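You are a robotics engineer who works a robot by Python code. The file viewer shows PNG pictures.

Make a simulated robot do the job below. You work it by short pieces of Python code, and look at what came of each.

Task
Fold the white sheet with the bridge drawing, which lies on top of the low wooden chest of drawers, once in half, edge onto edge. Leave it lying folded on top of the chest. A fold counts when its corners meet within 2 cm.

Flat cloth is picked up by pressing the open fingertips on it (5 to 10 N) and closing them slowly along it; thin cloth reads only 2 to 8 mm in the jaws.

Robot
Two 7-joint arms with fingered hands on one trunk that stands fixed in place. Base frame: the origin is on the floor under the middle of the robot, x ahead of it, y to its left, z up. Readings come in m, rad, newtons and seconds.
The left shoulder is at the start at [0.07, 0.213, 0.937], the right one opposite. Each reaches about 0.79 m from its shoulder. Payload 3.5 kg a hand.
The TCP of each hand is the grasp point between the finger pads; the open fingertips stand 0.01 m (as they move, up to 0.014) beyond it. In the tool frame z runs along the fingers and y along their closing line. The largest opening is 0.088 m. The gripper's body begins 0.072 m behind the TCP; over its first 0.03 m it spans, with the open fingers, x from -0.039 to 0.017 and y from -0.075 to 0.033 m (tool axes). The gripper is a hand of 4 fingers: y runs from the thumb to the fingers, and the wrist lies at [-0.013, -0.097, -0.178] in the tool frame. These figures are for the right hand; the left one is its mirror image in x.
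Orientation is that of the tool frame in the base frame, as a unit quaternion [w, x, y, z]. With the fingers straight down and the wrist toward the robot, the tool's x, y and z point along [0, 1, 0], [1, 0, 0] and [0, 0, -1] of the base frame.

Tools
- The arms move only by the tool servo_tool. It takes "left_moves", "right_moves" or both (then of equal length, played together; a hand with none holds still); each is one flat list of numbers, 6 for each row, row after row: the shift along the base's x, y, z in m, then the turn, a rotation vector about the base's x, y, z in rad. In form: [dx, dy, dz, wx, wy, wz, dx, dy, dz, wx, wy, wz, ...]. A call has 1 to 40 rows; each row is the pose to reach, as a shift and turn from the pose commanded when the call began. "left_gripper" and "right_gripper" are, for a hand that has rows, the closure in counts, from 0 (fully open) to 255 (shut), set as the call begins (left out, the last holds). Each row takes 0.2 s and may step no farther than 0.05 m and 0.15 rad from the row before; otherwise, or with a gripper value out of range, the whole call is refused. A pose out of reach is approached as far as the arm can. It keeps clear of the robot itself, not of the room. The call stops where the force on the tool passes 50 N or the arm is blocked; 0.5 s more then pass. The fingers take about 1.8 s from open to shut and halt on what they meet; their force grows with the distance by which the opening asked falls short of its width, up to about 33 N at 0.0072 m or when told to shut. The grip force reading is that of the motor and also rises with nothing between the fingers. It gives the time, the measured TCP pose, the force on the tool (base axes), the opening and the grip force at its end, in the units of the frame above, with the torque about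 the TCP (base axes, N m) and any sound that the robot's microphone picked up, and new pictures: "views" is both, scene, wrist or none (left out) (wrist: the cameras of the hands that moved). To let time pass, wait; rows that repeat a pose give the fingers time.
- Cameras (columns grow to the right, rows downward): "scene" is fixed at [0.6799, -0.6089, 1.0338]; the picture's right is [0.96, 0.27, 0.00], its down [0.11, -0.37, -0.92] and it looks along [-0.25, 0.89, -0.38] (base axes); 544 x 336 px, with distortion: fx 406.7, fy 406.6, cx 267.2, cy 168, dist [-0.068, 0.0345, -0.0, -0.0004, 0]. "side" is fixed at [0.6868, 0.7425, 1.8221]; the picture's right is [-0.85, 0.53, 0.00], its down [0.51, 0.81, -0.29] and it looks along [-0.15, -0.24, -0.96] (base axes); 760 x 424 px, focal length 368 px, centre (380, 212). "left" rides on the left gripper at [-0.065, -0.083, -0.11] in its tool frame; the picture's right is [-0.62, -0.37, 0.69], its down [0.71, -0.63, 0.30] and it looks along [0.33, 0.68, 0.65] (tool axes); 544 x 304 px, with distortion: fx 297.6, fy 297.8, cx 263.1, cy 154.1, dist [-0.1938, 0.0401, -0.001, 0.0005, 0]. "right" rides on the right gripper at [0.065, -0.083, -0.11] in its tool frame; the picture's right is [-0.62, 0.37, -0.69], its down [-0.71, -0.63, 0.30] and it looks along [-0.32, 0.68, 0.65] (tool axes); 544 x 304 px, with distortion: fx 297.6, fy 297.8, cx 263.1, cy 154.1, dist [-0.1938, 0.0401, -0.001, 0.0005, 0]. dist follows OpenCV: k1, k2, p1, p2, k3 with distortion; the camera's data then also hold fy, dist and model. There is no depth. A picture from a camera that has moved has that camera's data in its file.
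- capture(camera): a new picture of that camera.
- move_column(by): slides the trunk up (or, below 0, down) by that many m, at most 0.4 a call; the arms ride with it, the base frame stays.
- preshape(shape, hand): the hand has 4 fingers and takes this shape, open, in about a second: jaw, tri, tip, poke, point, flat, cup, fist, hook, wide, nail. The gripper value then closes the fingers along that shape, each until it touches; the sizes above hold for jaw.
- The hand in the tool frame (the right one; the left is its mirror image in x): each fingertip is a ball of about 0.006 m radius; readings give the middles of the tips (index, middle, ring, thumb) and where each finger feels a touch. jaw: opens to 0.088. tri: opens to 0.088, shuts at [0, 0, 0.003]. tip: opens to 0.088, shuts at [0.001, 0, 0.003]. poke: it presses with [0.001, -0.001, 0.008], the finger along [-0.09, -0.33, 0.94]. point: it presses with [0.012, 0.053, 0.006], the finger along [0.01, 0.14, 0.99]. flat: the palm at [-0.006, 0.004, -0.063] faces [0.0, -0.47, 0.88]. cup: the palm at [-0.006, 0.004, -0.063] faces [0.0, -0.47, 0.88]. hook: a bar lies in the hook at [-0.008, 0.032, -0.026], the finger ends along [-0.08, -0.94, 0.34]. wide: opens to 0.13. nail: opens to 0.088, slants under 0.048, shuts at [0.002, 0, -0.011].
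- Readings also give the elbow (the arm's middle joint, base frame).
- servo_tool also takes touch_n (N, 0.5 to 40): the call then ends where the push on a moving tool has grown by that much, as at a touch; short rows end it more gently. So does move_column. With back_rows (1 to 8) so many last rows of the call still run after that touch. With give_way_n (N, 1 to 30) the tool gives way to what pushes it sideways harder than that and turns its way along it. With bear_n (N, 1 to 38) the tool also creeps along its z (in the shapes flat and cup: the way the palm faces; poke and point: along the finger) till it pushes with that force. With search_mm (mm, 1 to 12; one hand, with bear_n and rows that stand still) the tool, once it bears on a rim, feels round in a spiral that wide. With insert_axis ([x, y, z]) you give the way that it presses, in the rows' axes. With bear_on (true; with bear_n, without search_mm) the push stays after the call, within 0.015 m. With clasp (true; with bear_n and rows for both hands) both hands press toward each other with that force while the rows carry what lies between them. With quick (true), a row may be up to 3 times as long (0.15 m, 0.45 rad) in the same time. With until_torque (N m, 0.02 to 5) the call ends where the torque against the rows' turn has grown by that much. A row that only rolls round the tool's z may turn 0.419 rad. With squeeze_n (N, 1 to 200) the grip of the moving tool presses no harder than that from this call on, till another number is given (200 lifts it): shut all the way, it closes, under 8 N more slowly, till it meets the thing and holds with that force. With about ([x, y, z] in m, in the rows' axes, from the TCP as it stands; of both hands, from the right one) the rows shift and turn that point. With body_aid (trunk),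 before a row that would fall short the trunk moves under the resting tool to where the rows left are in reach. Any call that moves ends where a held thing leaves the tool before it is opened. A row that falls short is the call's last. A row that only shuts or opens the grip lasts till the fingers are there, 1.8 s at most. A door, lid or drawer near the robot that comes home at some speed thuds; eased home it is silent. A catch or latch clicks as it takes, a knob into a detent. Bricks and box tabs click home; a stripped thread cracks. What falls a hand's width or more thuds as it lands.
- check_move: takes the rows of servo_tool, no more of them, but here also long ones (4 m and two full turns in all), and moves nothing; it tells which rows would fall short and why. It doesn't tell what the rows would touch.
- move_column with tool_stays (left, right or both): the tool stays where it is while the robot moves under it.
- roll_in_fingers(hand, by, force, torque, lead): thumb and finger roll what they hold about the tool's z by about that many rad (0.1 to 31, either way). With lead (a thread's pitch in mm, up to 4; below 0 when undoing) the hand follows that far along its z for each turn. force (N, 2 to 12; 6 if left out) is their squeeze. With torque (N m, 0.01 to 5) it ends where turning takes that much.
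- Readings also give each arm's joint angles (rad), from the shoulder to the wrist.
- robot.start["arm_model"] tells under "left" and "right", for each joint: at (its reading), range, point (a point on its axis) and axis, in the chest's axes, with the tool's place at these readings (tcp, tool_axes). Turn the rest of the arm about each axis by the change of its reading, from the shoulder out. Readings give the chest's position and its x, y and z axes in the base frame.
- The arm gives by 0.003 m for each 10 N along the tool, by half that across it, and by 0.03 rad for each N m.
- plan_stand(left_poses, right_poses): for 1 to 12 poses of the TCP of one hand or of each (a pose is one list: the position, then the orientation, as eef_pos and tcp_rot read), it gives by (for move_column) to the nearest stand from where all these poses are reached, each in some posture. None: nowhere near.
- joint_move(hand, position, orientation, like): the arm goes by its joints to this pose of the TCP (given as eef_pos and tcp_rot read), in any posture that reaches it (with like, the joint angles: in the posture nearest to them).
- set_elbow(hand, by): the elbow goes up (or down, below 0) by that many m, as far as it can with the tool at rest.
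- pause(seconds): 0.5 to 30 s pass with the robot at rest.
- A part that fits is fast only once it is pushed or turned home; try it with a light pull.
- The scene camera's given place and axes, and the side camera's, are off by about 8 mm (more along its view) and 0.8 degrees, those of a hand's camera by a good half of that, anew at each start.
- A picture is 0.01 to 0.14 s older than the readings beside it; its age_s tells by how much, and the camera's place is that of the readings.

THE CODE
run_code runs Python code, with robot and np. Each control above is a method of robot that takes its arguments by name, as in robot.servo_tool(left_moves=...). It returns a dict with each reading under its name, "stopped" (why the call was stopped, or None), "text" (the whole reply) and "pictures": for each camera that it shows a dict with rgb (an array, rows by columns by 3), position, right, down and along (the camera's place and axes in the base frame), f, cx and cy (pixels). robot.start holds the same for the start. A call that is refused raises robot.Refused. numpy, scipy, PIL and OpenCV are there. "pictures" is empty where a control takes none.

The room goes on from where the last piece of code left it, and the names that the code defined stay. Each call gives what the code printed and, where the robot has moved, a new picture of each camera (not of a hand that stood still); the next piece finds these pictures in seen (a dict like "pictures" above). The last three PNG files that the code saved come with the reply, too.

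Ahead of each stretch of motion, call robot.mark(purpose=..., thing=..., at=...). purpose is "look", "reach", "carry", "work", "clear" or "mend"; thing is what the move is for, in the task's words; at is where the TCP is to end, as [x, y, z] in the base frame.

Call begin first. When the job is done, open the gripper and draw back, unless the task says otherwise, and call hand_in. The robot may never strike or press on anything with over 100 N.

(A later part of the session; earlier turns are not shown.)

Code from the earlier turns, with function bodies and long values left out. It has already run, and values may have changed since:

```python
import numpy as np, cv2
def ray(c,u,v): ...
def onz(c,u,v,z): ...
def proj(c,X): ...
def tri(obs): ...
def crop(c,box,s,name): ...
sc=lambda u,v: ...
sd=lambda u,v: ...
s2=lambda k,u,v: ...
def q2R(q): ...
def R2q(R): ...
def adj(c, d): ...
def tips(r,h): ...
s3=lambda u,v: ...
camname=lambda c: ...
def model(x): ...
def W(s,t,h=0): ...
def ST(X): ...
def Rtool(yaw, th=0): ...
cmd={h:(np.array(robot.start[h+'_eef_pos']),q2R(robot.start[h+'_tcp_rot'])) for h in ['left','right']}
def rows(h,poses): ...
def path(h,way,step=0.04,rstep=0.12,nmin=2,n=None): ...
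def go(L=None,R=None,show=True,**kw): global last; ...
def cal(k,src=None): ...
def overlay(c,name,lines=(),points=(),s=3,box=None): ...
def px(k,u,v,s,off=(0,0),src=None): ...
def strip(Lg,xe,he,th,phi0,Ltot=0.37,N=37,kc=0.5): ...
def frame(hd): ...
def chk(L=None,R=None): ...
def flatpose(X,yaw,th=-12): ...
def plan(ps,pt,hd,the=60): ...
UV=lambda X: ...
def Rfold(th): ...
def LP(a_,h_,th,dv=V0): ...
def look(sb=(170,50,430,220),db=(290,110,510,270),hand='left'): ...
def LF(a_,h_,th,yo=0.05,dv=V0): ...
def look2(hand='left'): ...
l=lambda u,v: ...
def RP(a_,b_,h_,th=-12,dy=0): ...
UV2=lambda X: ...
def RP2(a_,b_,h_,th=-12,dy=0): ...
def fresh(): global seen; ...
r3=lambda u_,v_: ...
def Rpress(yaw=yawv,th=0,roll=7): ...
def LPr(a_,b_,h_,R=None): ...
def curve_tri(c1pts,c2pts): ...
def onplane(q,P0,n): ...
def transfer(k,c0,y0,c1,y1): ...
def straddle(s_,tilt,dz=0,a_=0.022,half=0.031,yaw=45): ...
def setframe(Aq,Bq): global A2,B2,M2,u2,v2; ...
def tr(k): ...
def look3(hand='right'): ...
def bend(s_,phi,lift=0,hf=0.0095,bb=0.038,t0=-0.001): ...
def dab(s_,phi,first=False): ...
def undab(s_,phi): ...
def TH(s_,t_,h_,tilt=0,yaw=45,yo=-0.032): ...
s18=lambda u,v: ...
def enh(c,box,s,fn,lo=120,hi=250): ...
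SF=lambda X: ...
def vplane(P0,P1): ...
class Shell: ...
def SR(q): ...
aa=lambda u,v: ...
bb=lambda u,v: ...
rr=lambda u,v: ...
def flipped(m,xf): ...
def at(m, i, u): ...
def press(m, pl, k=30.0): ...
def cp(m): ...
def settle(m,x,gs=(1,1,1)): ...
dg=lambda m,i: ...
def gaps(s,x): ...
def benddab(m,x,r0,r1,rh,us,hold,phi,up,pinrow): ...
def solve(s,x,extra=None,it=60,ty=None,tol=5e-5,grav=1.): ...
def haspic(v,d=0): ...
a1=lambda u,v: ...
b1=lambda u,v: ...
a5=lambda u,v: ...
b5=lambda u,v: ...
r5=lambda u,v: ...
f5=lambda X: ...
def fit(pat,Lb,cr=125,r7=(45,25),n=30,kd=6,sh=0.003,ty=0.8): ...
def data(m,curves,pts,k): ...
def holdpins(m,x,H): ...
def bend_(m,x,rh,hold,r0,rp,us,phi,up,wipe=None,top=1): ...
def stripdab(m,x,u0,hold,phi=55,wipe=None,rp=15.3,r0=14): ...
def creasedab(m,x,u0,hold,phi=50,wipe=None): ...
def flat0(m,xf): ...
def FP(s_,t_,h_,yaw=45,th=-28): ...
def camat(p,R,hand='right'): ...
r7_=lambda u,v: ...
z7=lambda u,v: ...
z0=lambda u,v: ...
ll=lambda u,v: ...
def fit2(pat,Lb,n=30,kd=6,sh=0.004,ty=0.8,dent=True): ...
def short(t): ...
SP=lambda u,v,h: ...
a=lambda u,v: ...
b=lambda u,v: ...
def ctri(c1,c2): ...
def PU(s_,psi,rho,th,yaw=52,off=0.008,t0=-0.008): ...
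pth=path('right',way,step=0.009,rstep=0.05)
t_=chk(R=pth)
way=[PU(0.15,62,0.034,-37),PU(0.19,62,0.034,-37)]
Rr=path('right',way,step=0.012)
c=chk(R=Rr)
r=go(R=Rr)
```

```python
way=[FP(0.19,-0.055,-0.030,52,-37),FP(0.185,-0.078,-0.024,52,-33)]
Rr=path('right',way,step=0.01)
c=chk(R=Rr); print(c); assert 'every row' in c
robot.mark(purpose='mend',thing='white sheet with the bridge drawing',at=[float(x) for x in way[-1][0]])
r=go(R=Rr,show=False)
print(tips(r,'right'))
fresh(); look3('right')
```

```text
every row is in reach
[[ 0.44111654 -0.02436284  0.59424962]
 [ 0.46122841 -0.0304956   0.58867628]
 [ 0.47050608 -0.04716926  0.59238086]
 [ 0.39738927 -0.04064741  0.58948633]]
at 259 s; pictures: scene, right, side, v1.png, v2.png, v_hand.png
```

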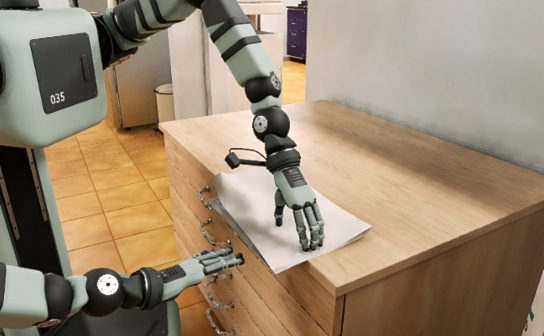

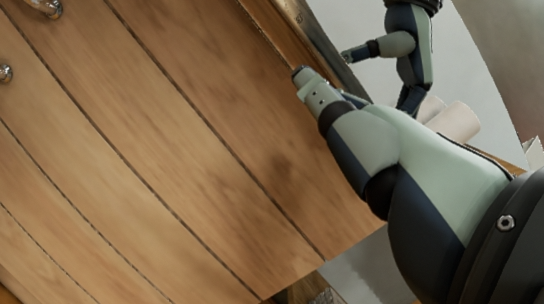

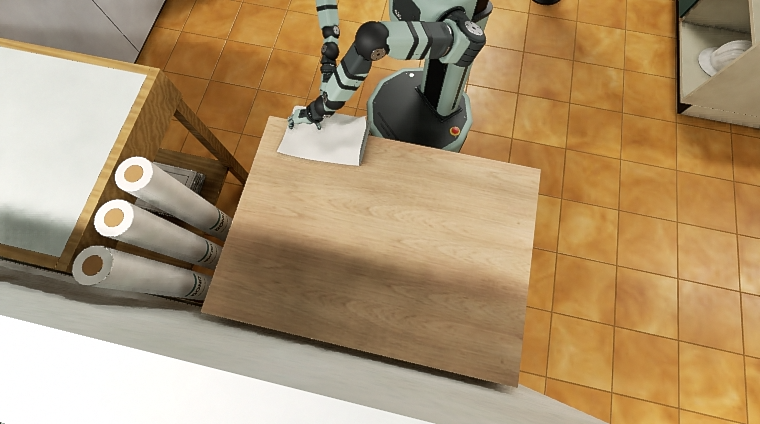

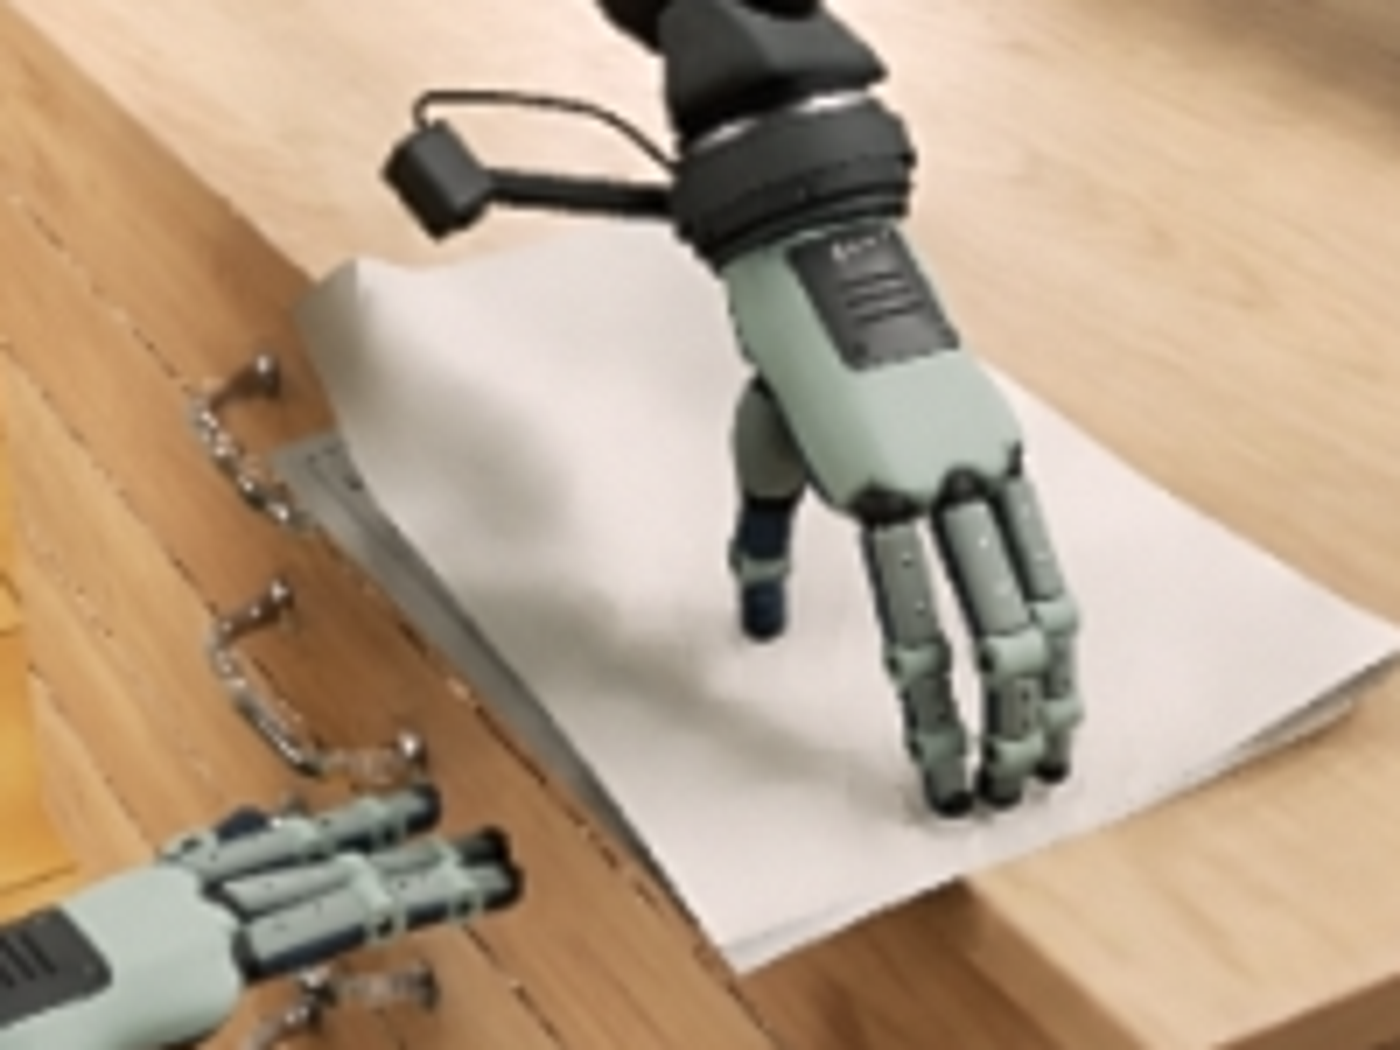

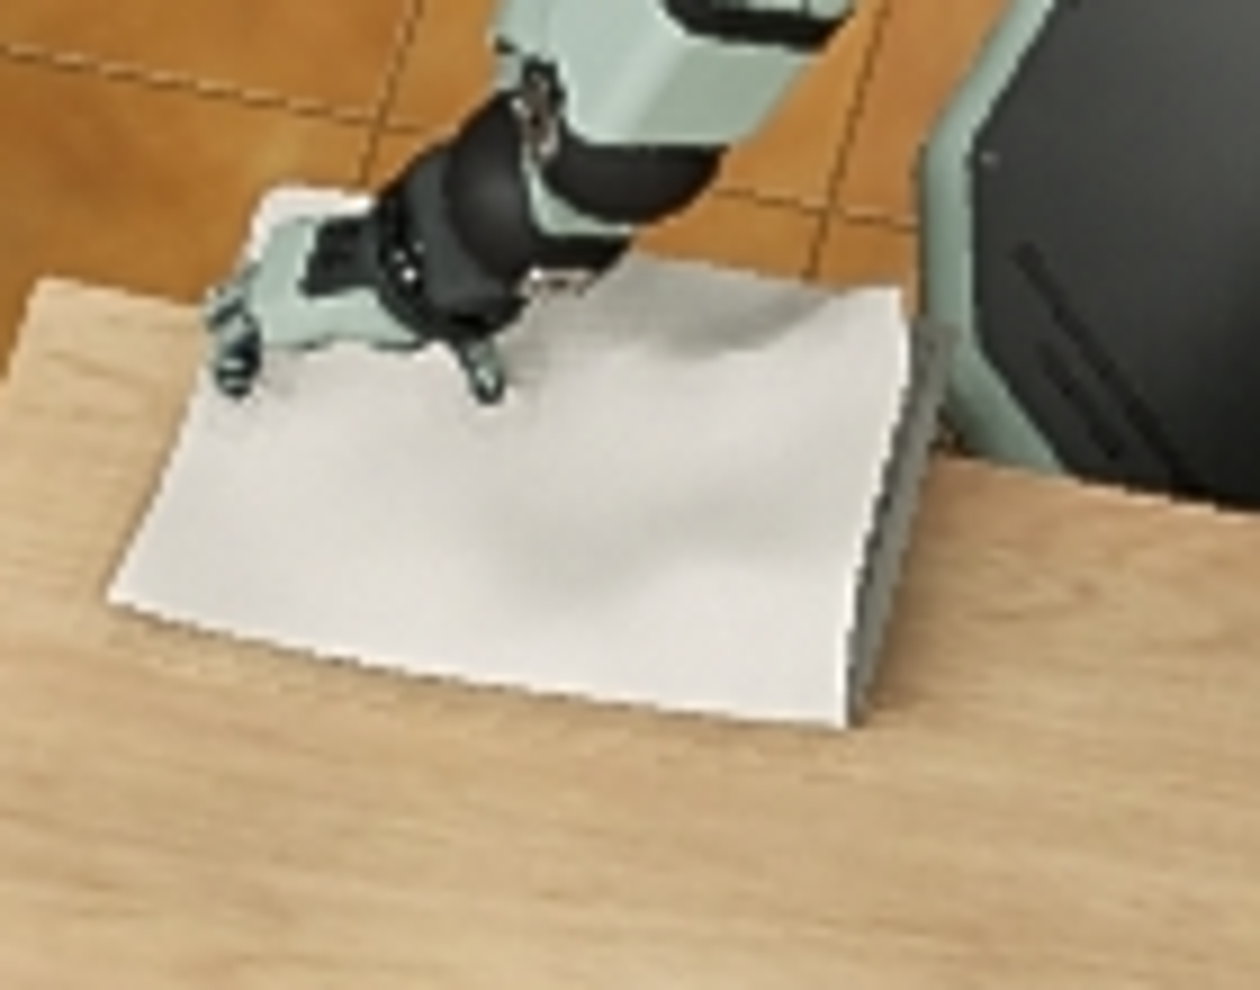

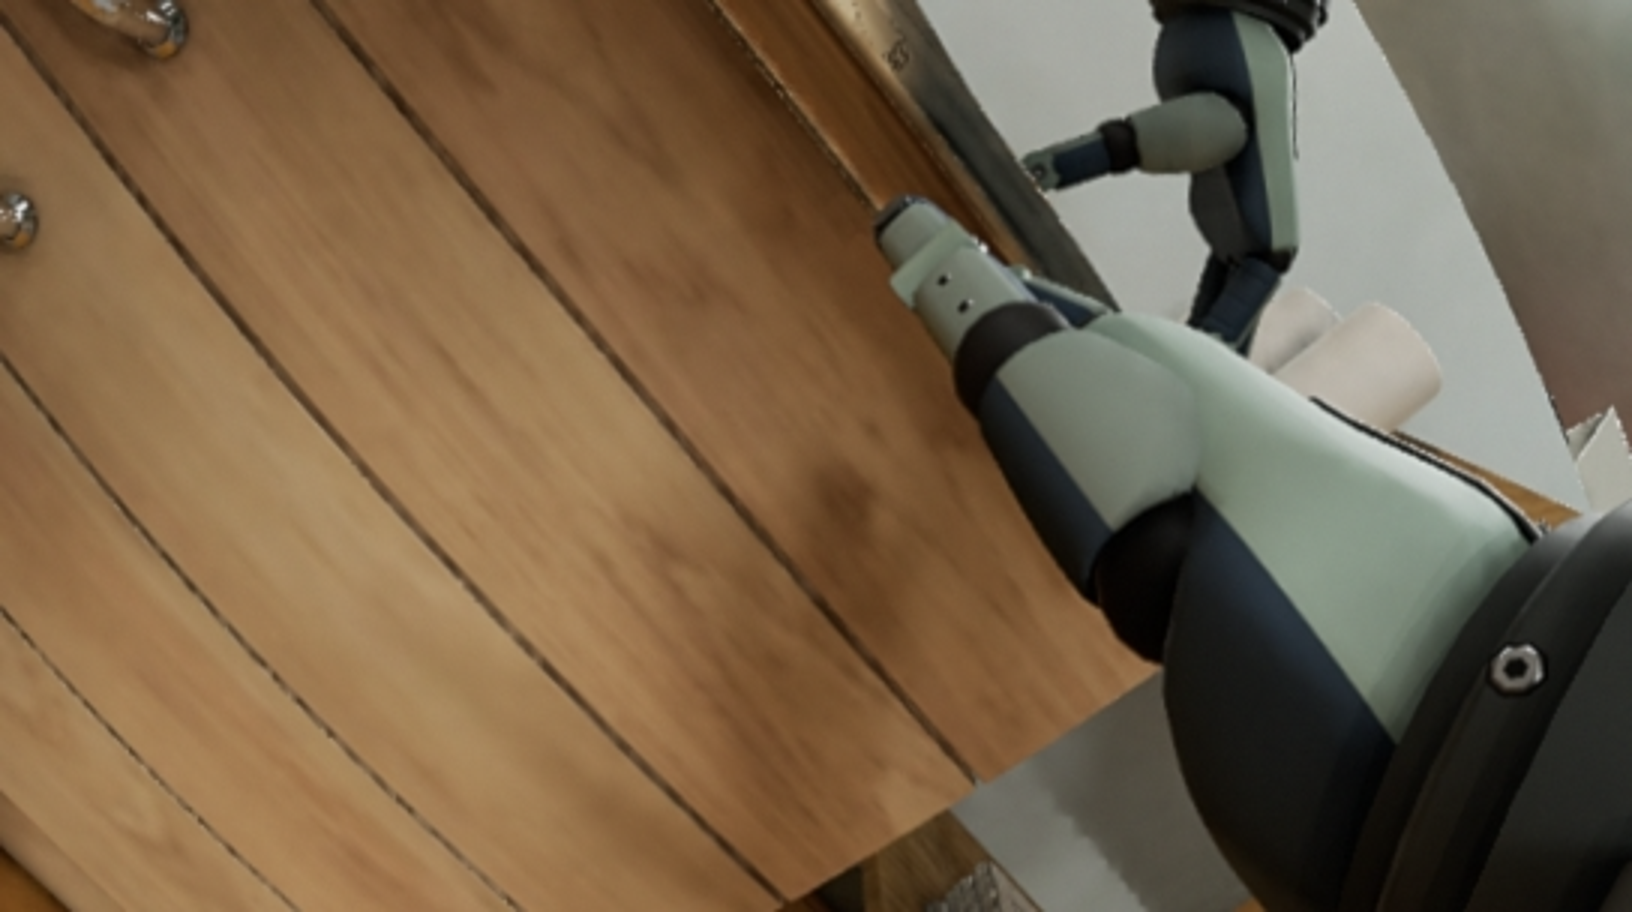

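```python
fresh()
Pn=W(0.083,0,0); nS=W(1,0,0)-W(0,0,0)
for n,q in [('B',a(738,975)),('C',a(720,948))]:
    print(n,np.round(ST(onplane(q,Pn,nS)),4))
print('A',tri([a(272,455),b(953,320)]))
print('Dtip',tri([a(292,318),b(897,287)]))
print('Dkink',tri([a(356,260),b(908,330)]))
crop(seen['scene'],(190,150,280,240),12,'c1.png')
```

```text
B [ 0.083  -0.0603 -0.0101]
C [ 0.083  -0.0652 -0.0005]
A (array([0.33973522, 0.11514465, 0.6155916 ]), [np.float64(0.0002), np.float64(0.0002)])
Dtip (array([0.35744961, 0.11265875, 0.66343744]), [np.float64(0.0067), np.float64(0.0067)])
Dkink (array([0.36784851, 0.1373927 , 0.67394292]), [np.float64(0.0056), np.float64(0.0056)])
at 262 s; pictures: c1.png
```

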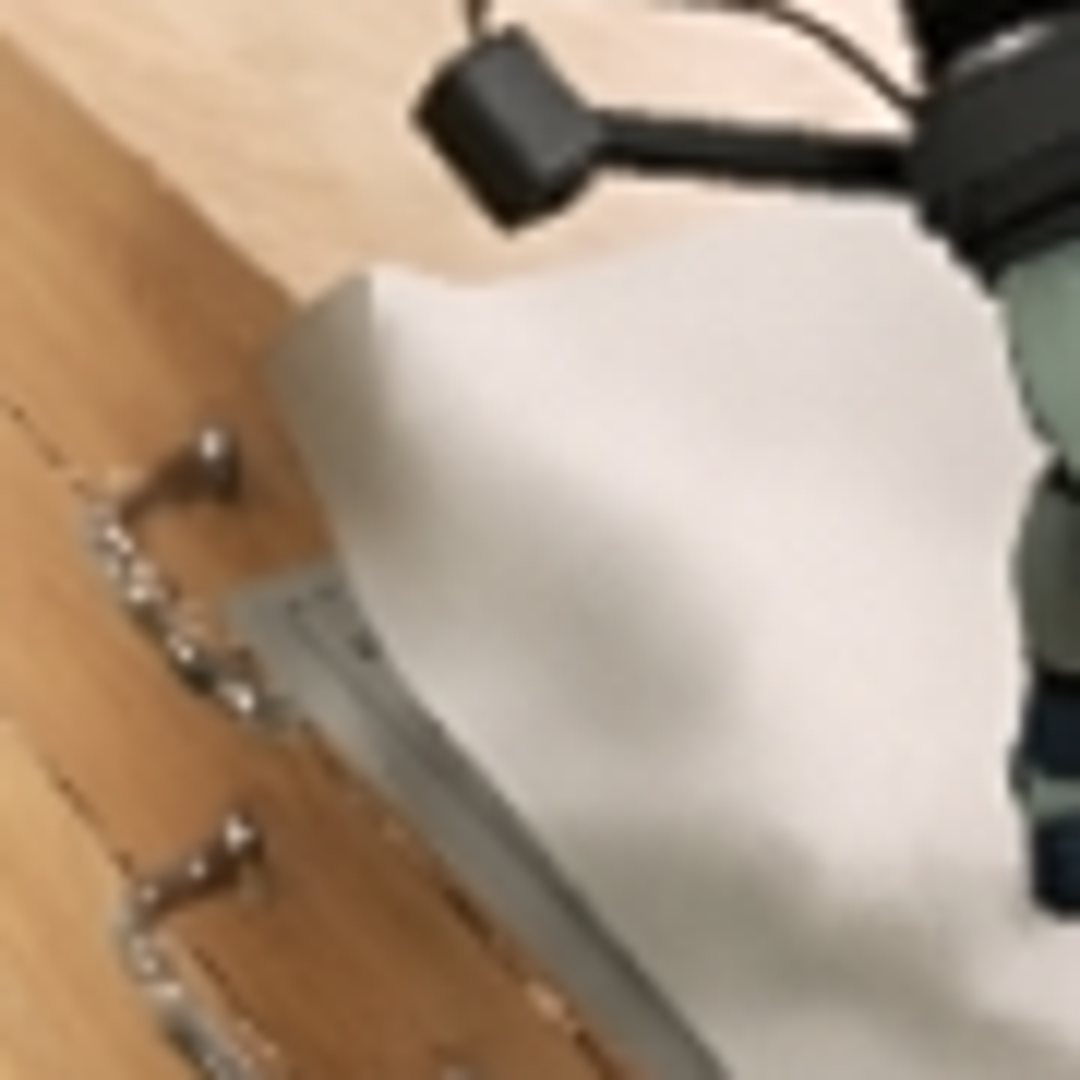

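```python
way=[FP(0.185,-0.083,0.0,52,-28),FP(0.19,-0.078,0.035,52,-18),FP(0.21,-0.05,0.045,50,-12),
     PU(0.222,-25,0.032,-10,yaw=48),PU(0.222,0,0.031,-12,yaw=48),PU(0.222,25,0.030,-20,yaw=48),PU(0.222,48,0.030,-28,yaw=48),PU(0.222,68,0.029,-33,yaw=48)]
Rr=path('right',way,step=0.012)
print(len(Rr)//6)
c=chk(R=Rr); print(c)
```

```text
4
every row is in reach
at 264 s; pictures: scene, side
```

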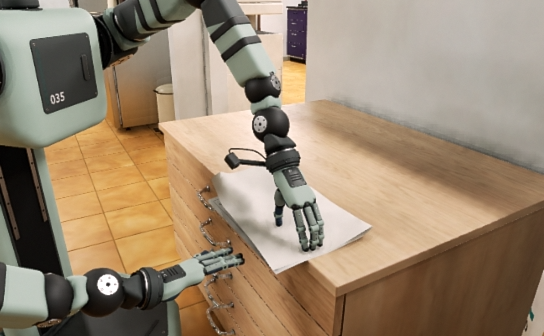

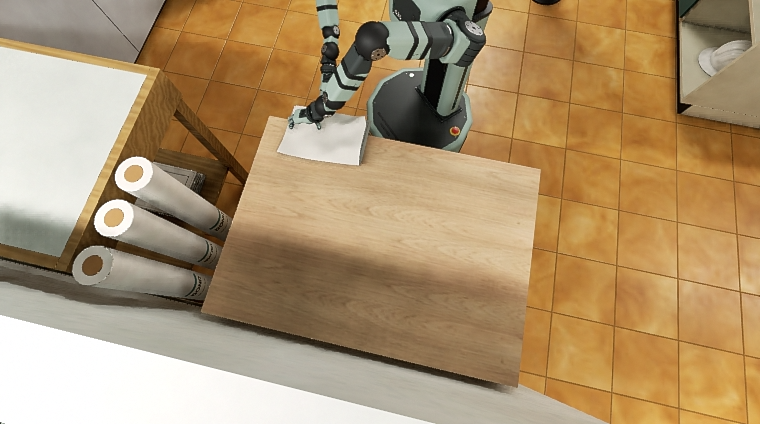

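```python
print(len(Rr))
assert 'every row' in c and len(Rr)<=40
robot.mark(purpose='mend',thing='white sheet with the bridge drawing',at=[float(x) for x in way[-1][0]])
r=go(R=Rr,show=False)
print(np.round([ST(x) for x in tips(r,'right')],4), r['stopped'], r['right_ft_force'])
fresh(); look3('right')
```

```text
24
[[ 0.2396 -0.036  -0.0242]
 [ 0.2205 -0.0274 -0.0198]
 [ 0.2025 -0.0337 -0.026 ]
 [ 0.2617 -0.0772 -0.0291]] None [-0.6, -0.2, 0.0]
at 269 s; pictures: scene, right, side, v1.png, v2.png, v_hand.png
```

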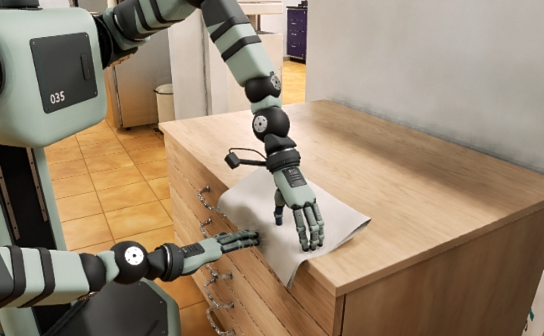

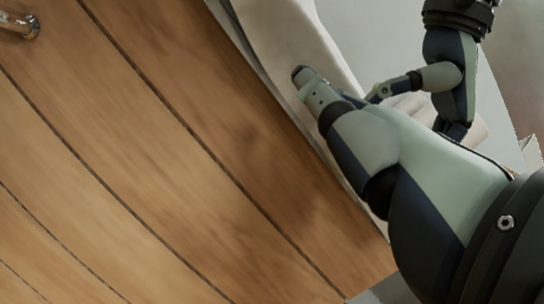

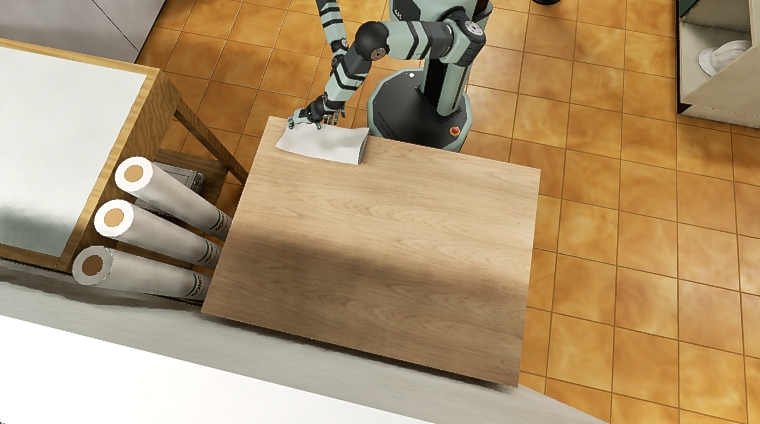

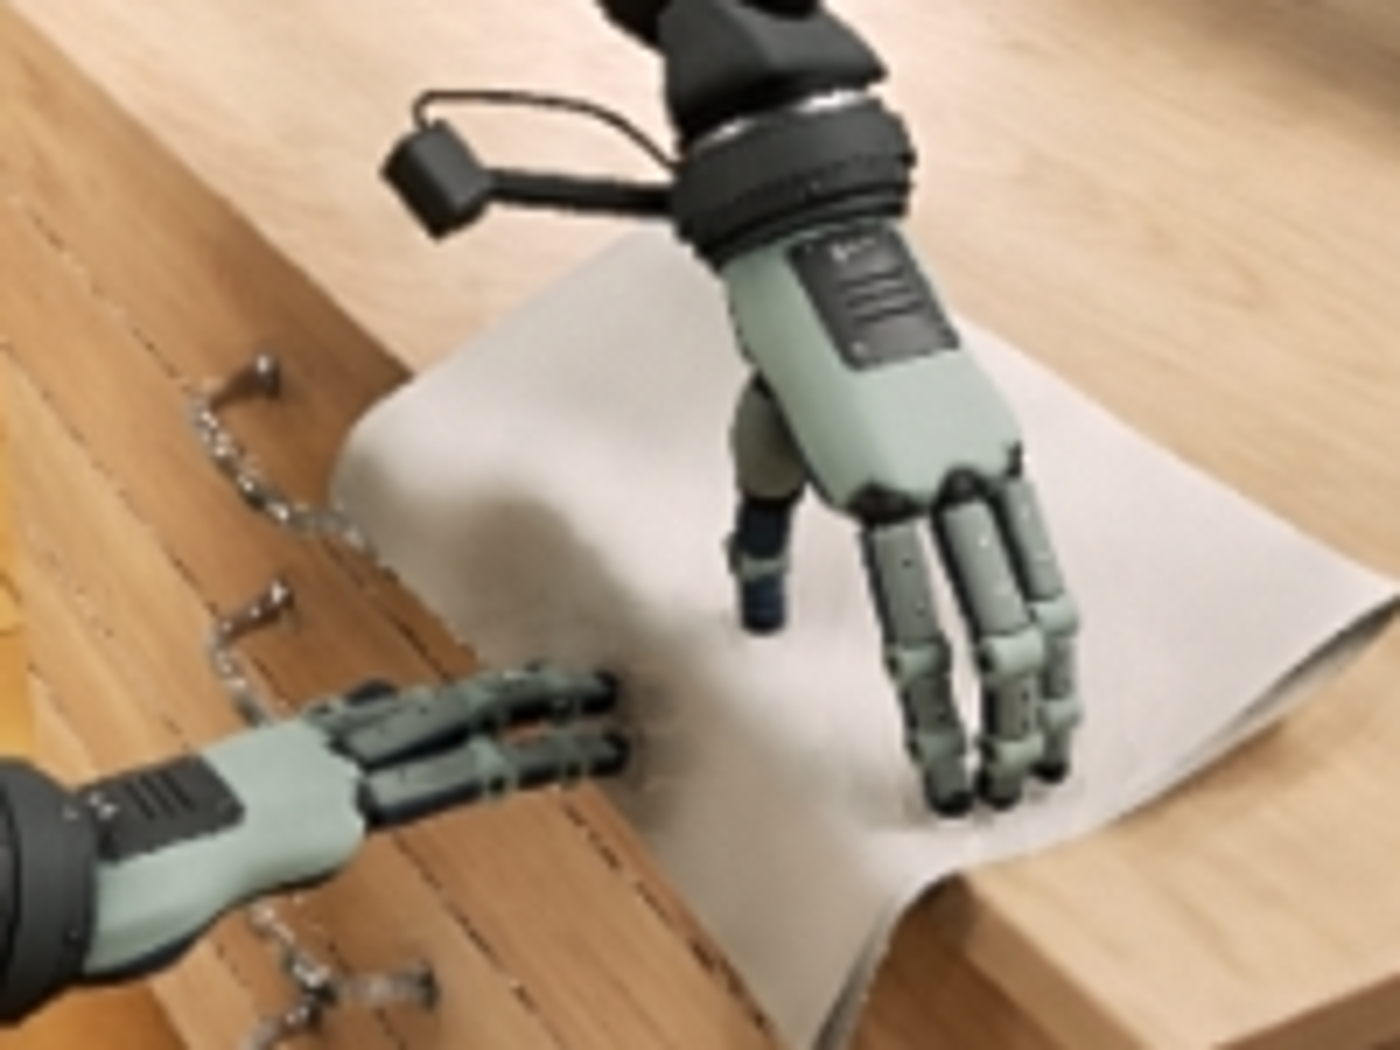

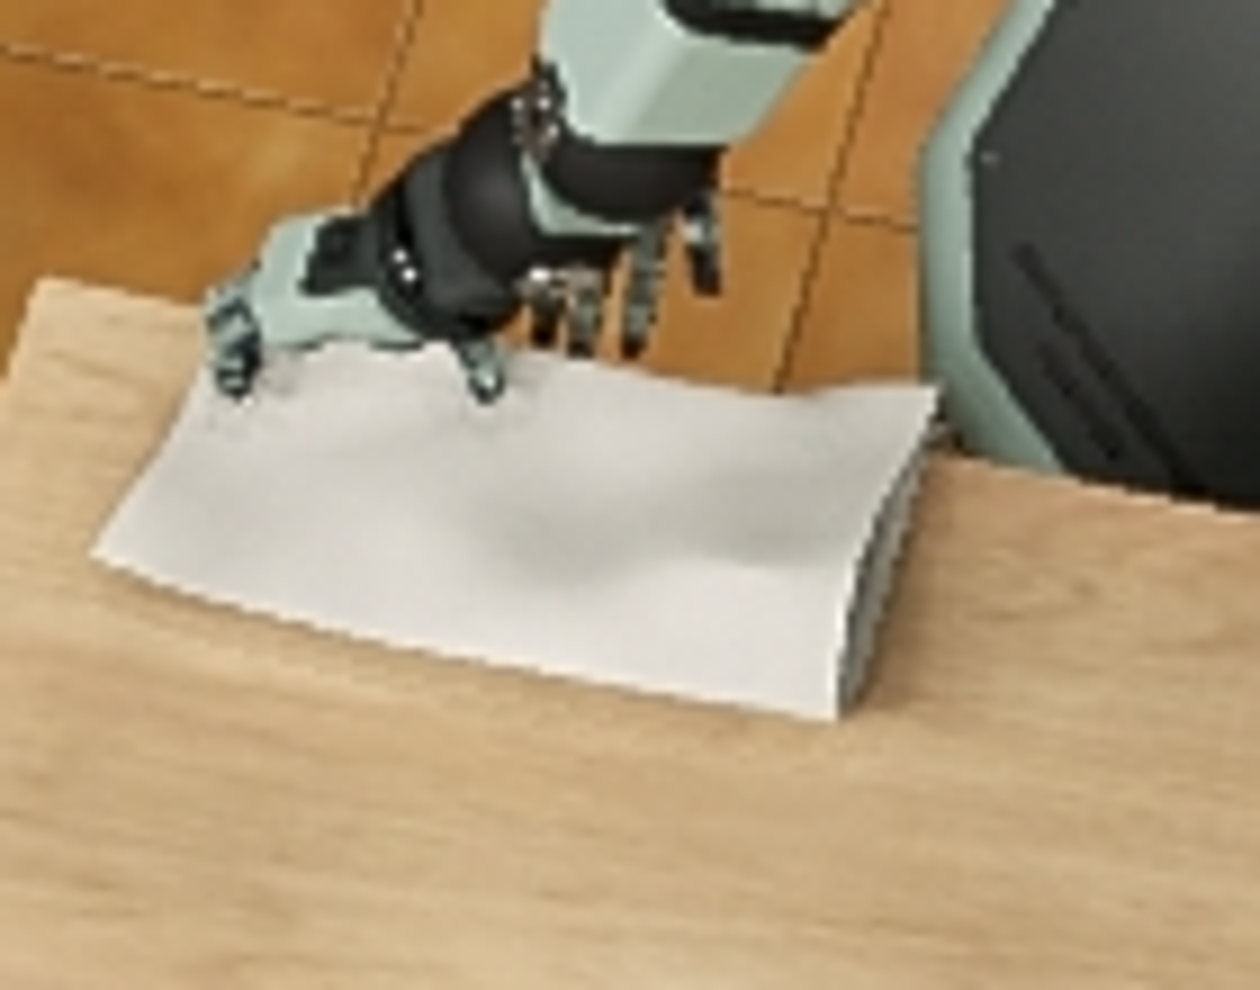

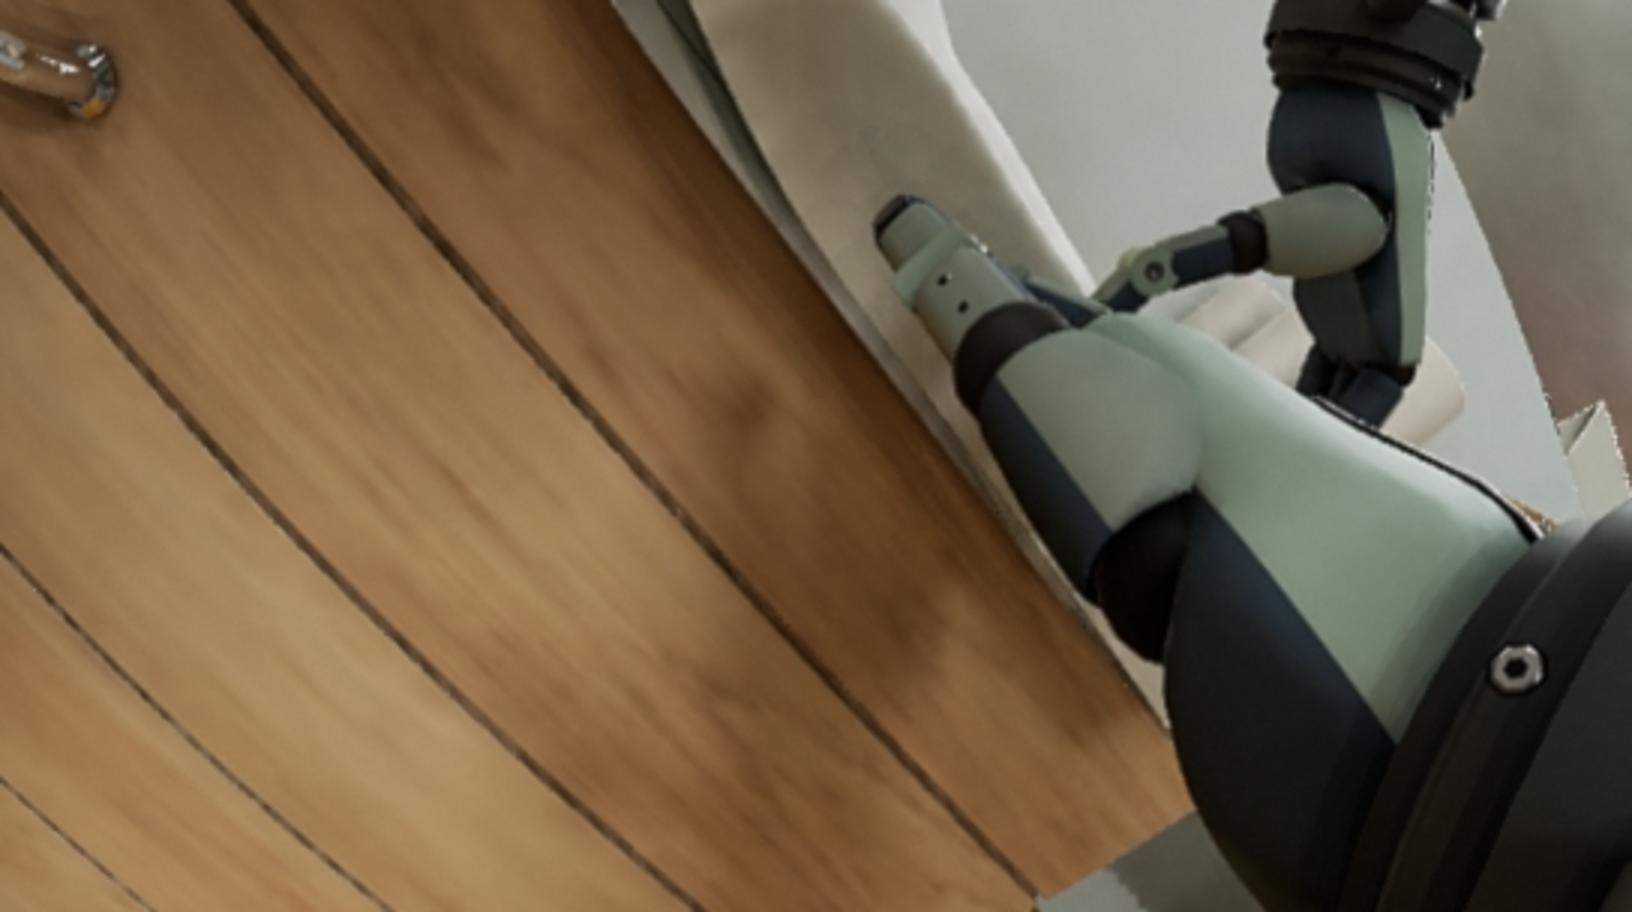

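```python
way=[PU(0.222,48,0.030,-28,yaw=48,off=0.010),PU(0.222,22,0.030,-20,yaw=48,off=0.011),PU(0.222,-5,0.031,-12,yaw=48,off=0.012),FP(0.228,-0.035,0.04,50,-10),FP(0.24,-0.028,0.062,52,-12)]
Rr=path('right',way,step=0.011)
c=chk(R=Rr); print(c,len(Rr)); assert 'every row' in c
robot.mark(purpose='mend',thing='white sheet with the bridge drawing',at=[float(x) for x in way[-1][0]])
r=go(R=Rr,show=False)
print(np.round([ST(x) for x in tips(r,'right')],4), r['stopped'], r['right_ft_force'])
fresh(); look3('right')
```

```text
every row is in reach 14
[[ 0.2583 -0.0387  0.0635]
 [ 0.241  -0.0288  0.0596]
 [ 0.2213 -0.0345  0.0618]
 [ 0.2776 -0.0803  0.0731]] None [0.1, 0.4, -0.5]
at 275 s; pictures: scene, right, side, v1.png, v2.png, v_hand.png
```

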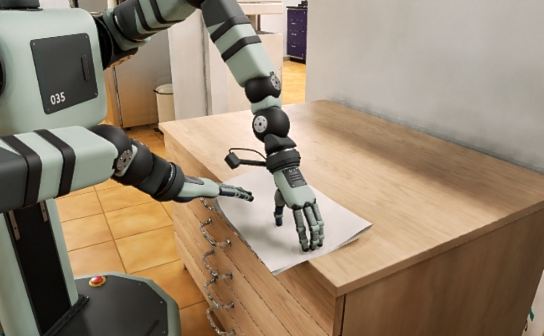

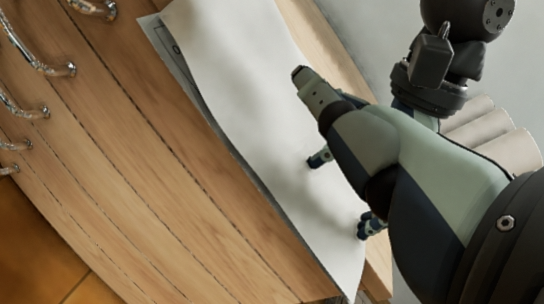

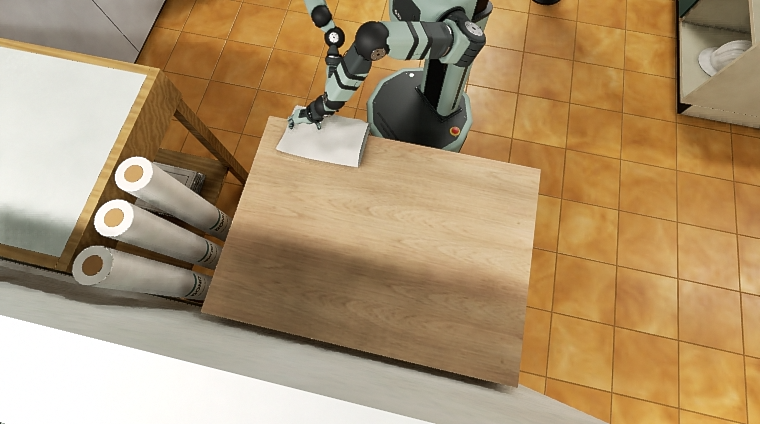

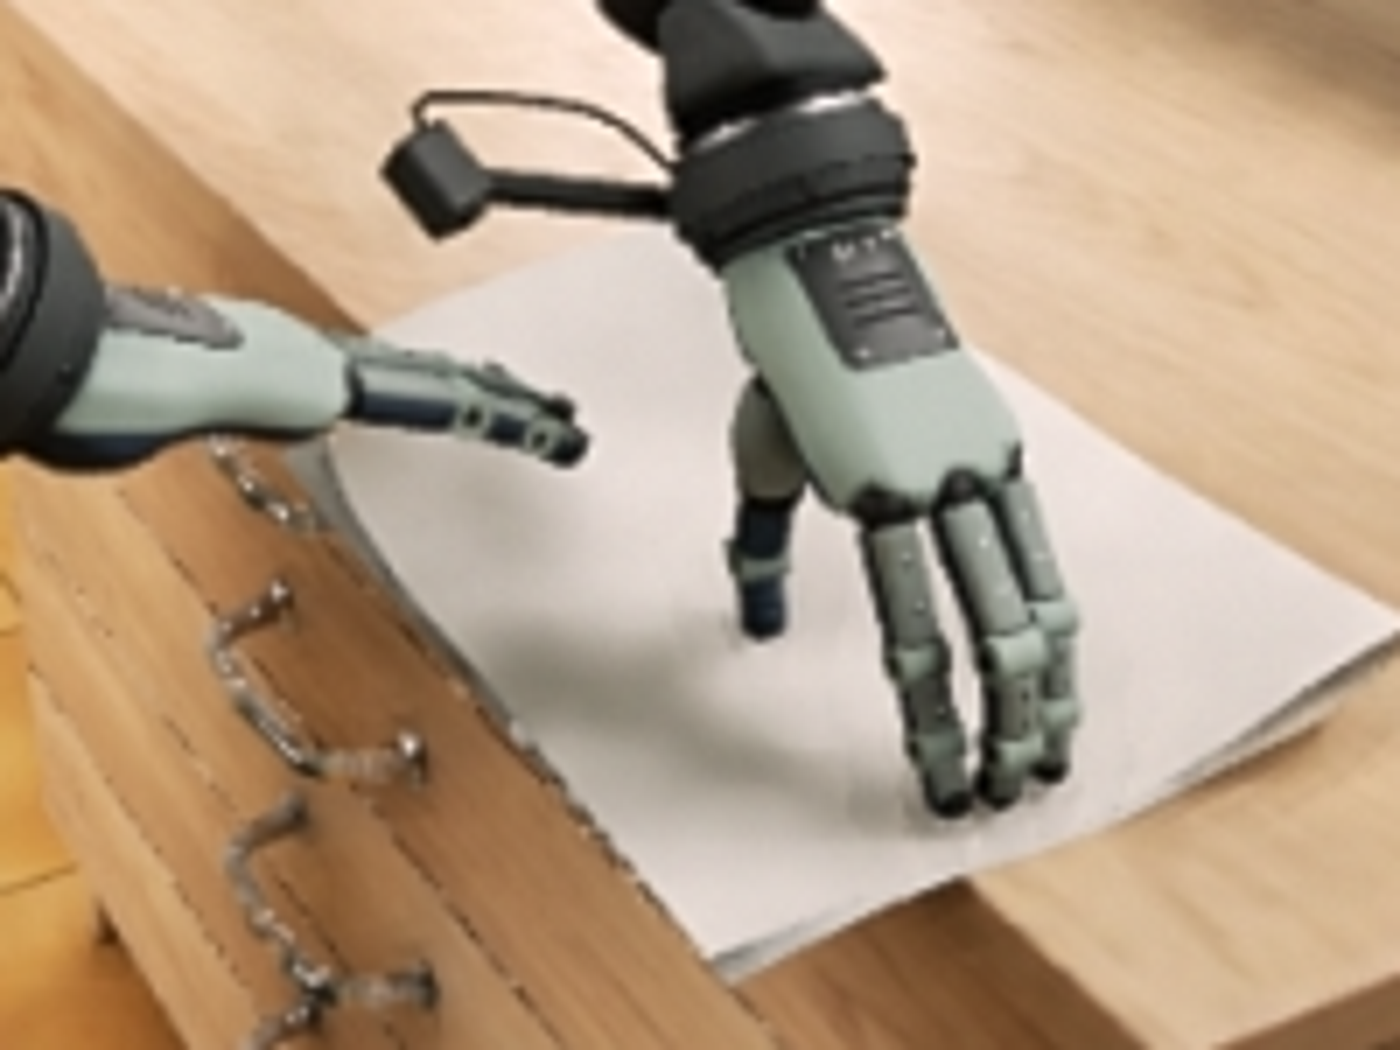

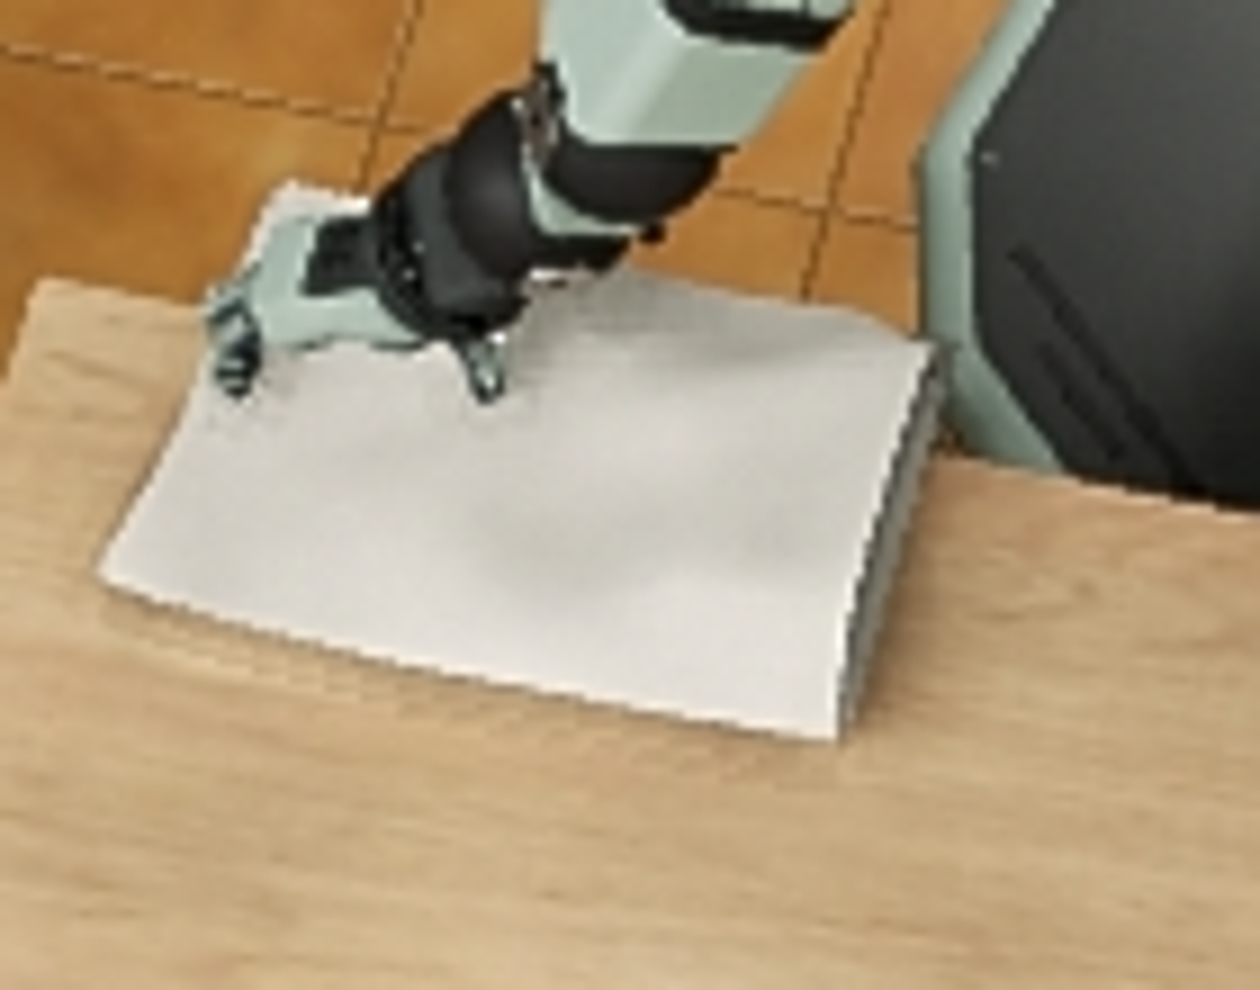

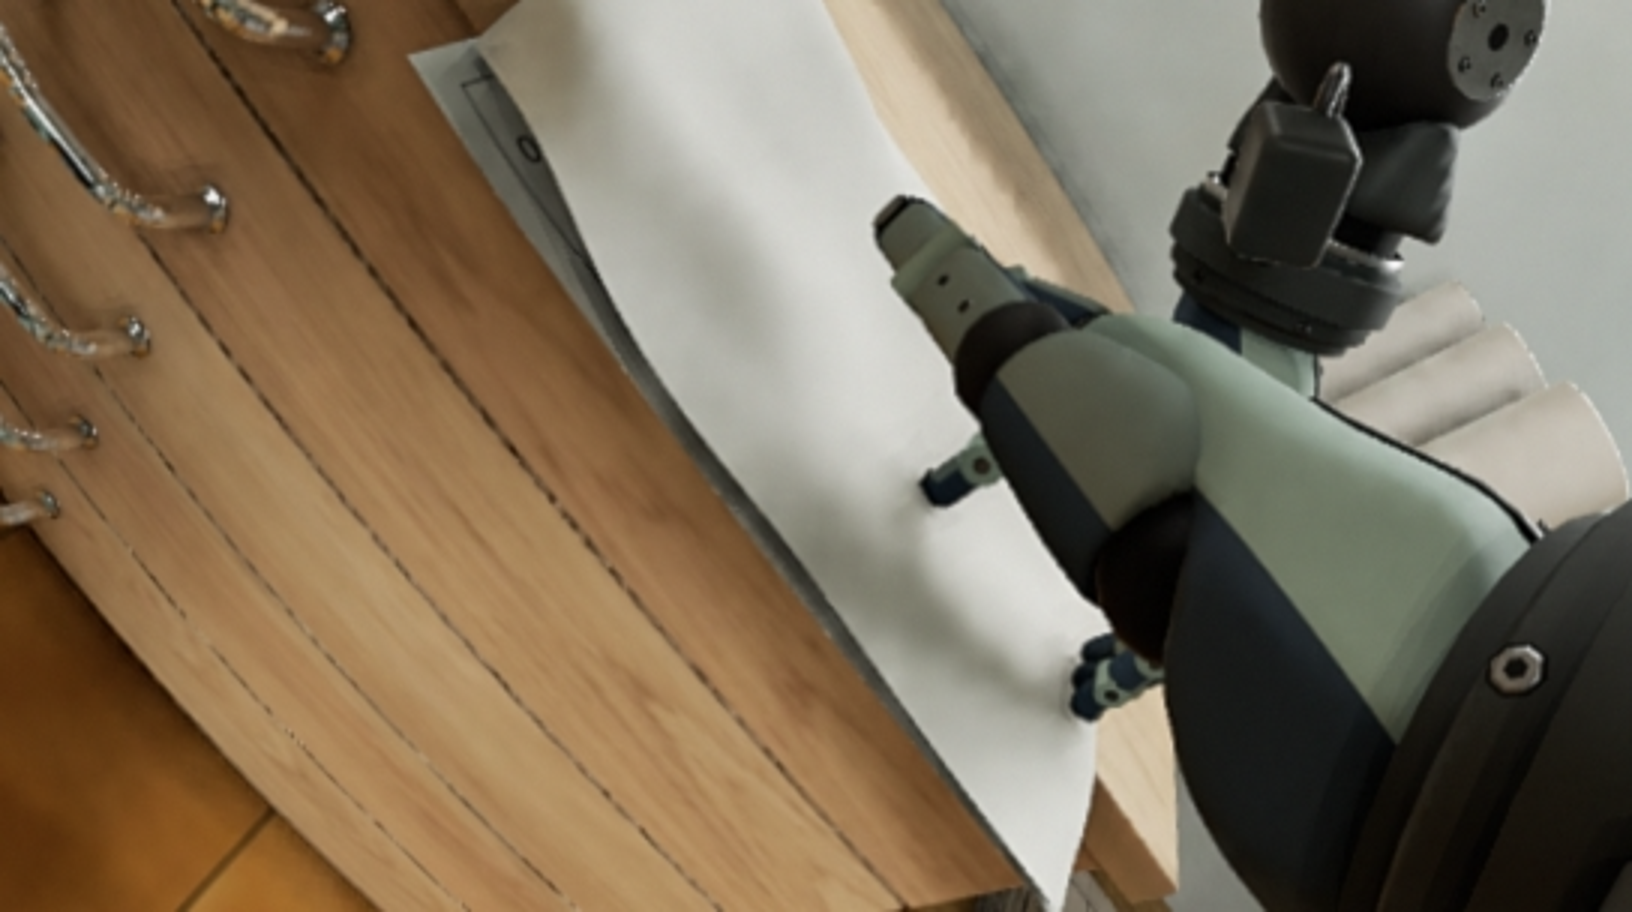

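```python
fresh()
crop(seen['right'],(120,0,240,90),10,'c1.png')
crop(seen['side'],(340,105,390,175),16,'c2.png')
crop(seen['scene'],(195,170,255,230),16,'c3.png')
print(ST(tri([r3(408,55),b(953,330)])[0]),tri([r3(408,55),b(953,330)])[1])
```

```text
[ 0.37378883 -0.05923826 -0.00494041] [np.float64(0.0024), np.float64(0.0024)]
at 277 s; pictures: c1.png, c2.png, c3.png
```

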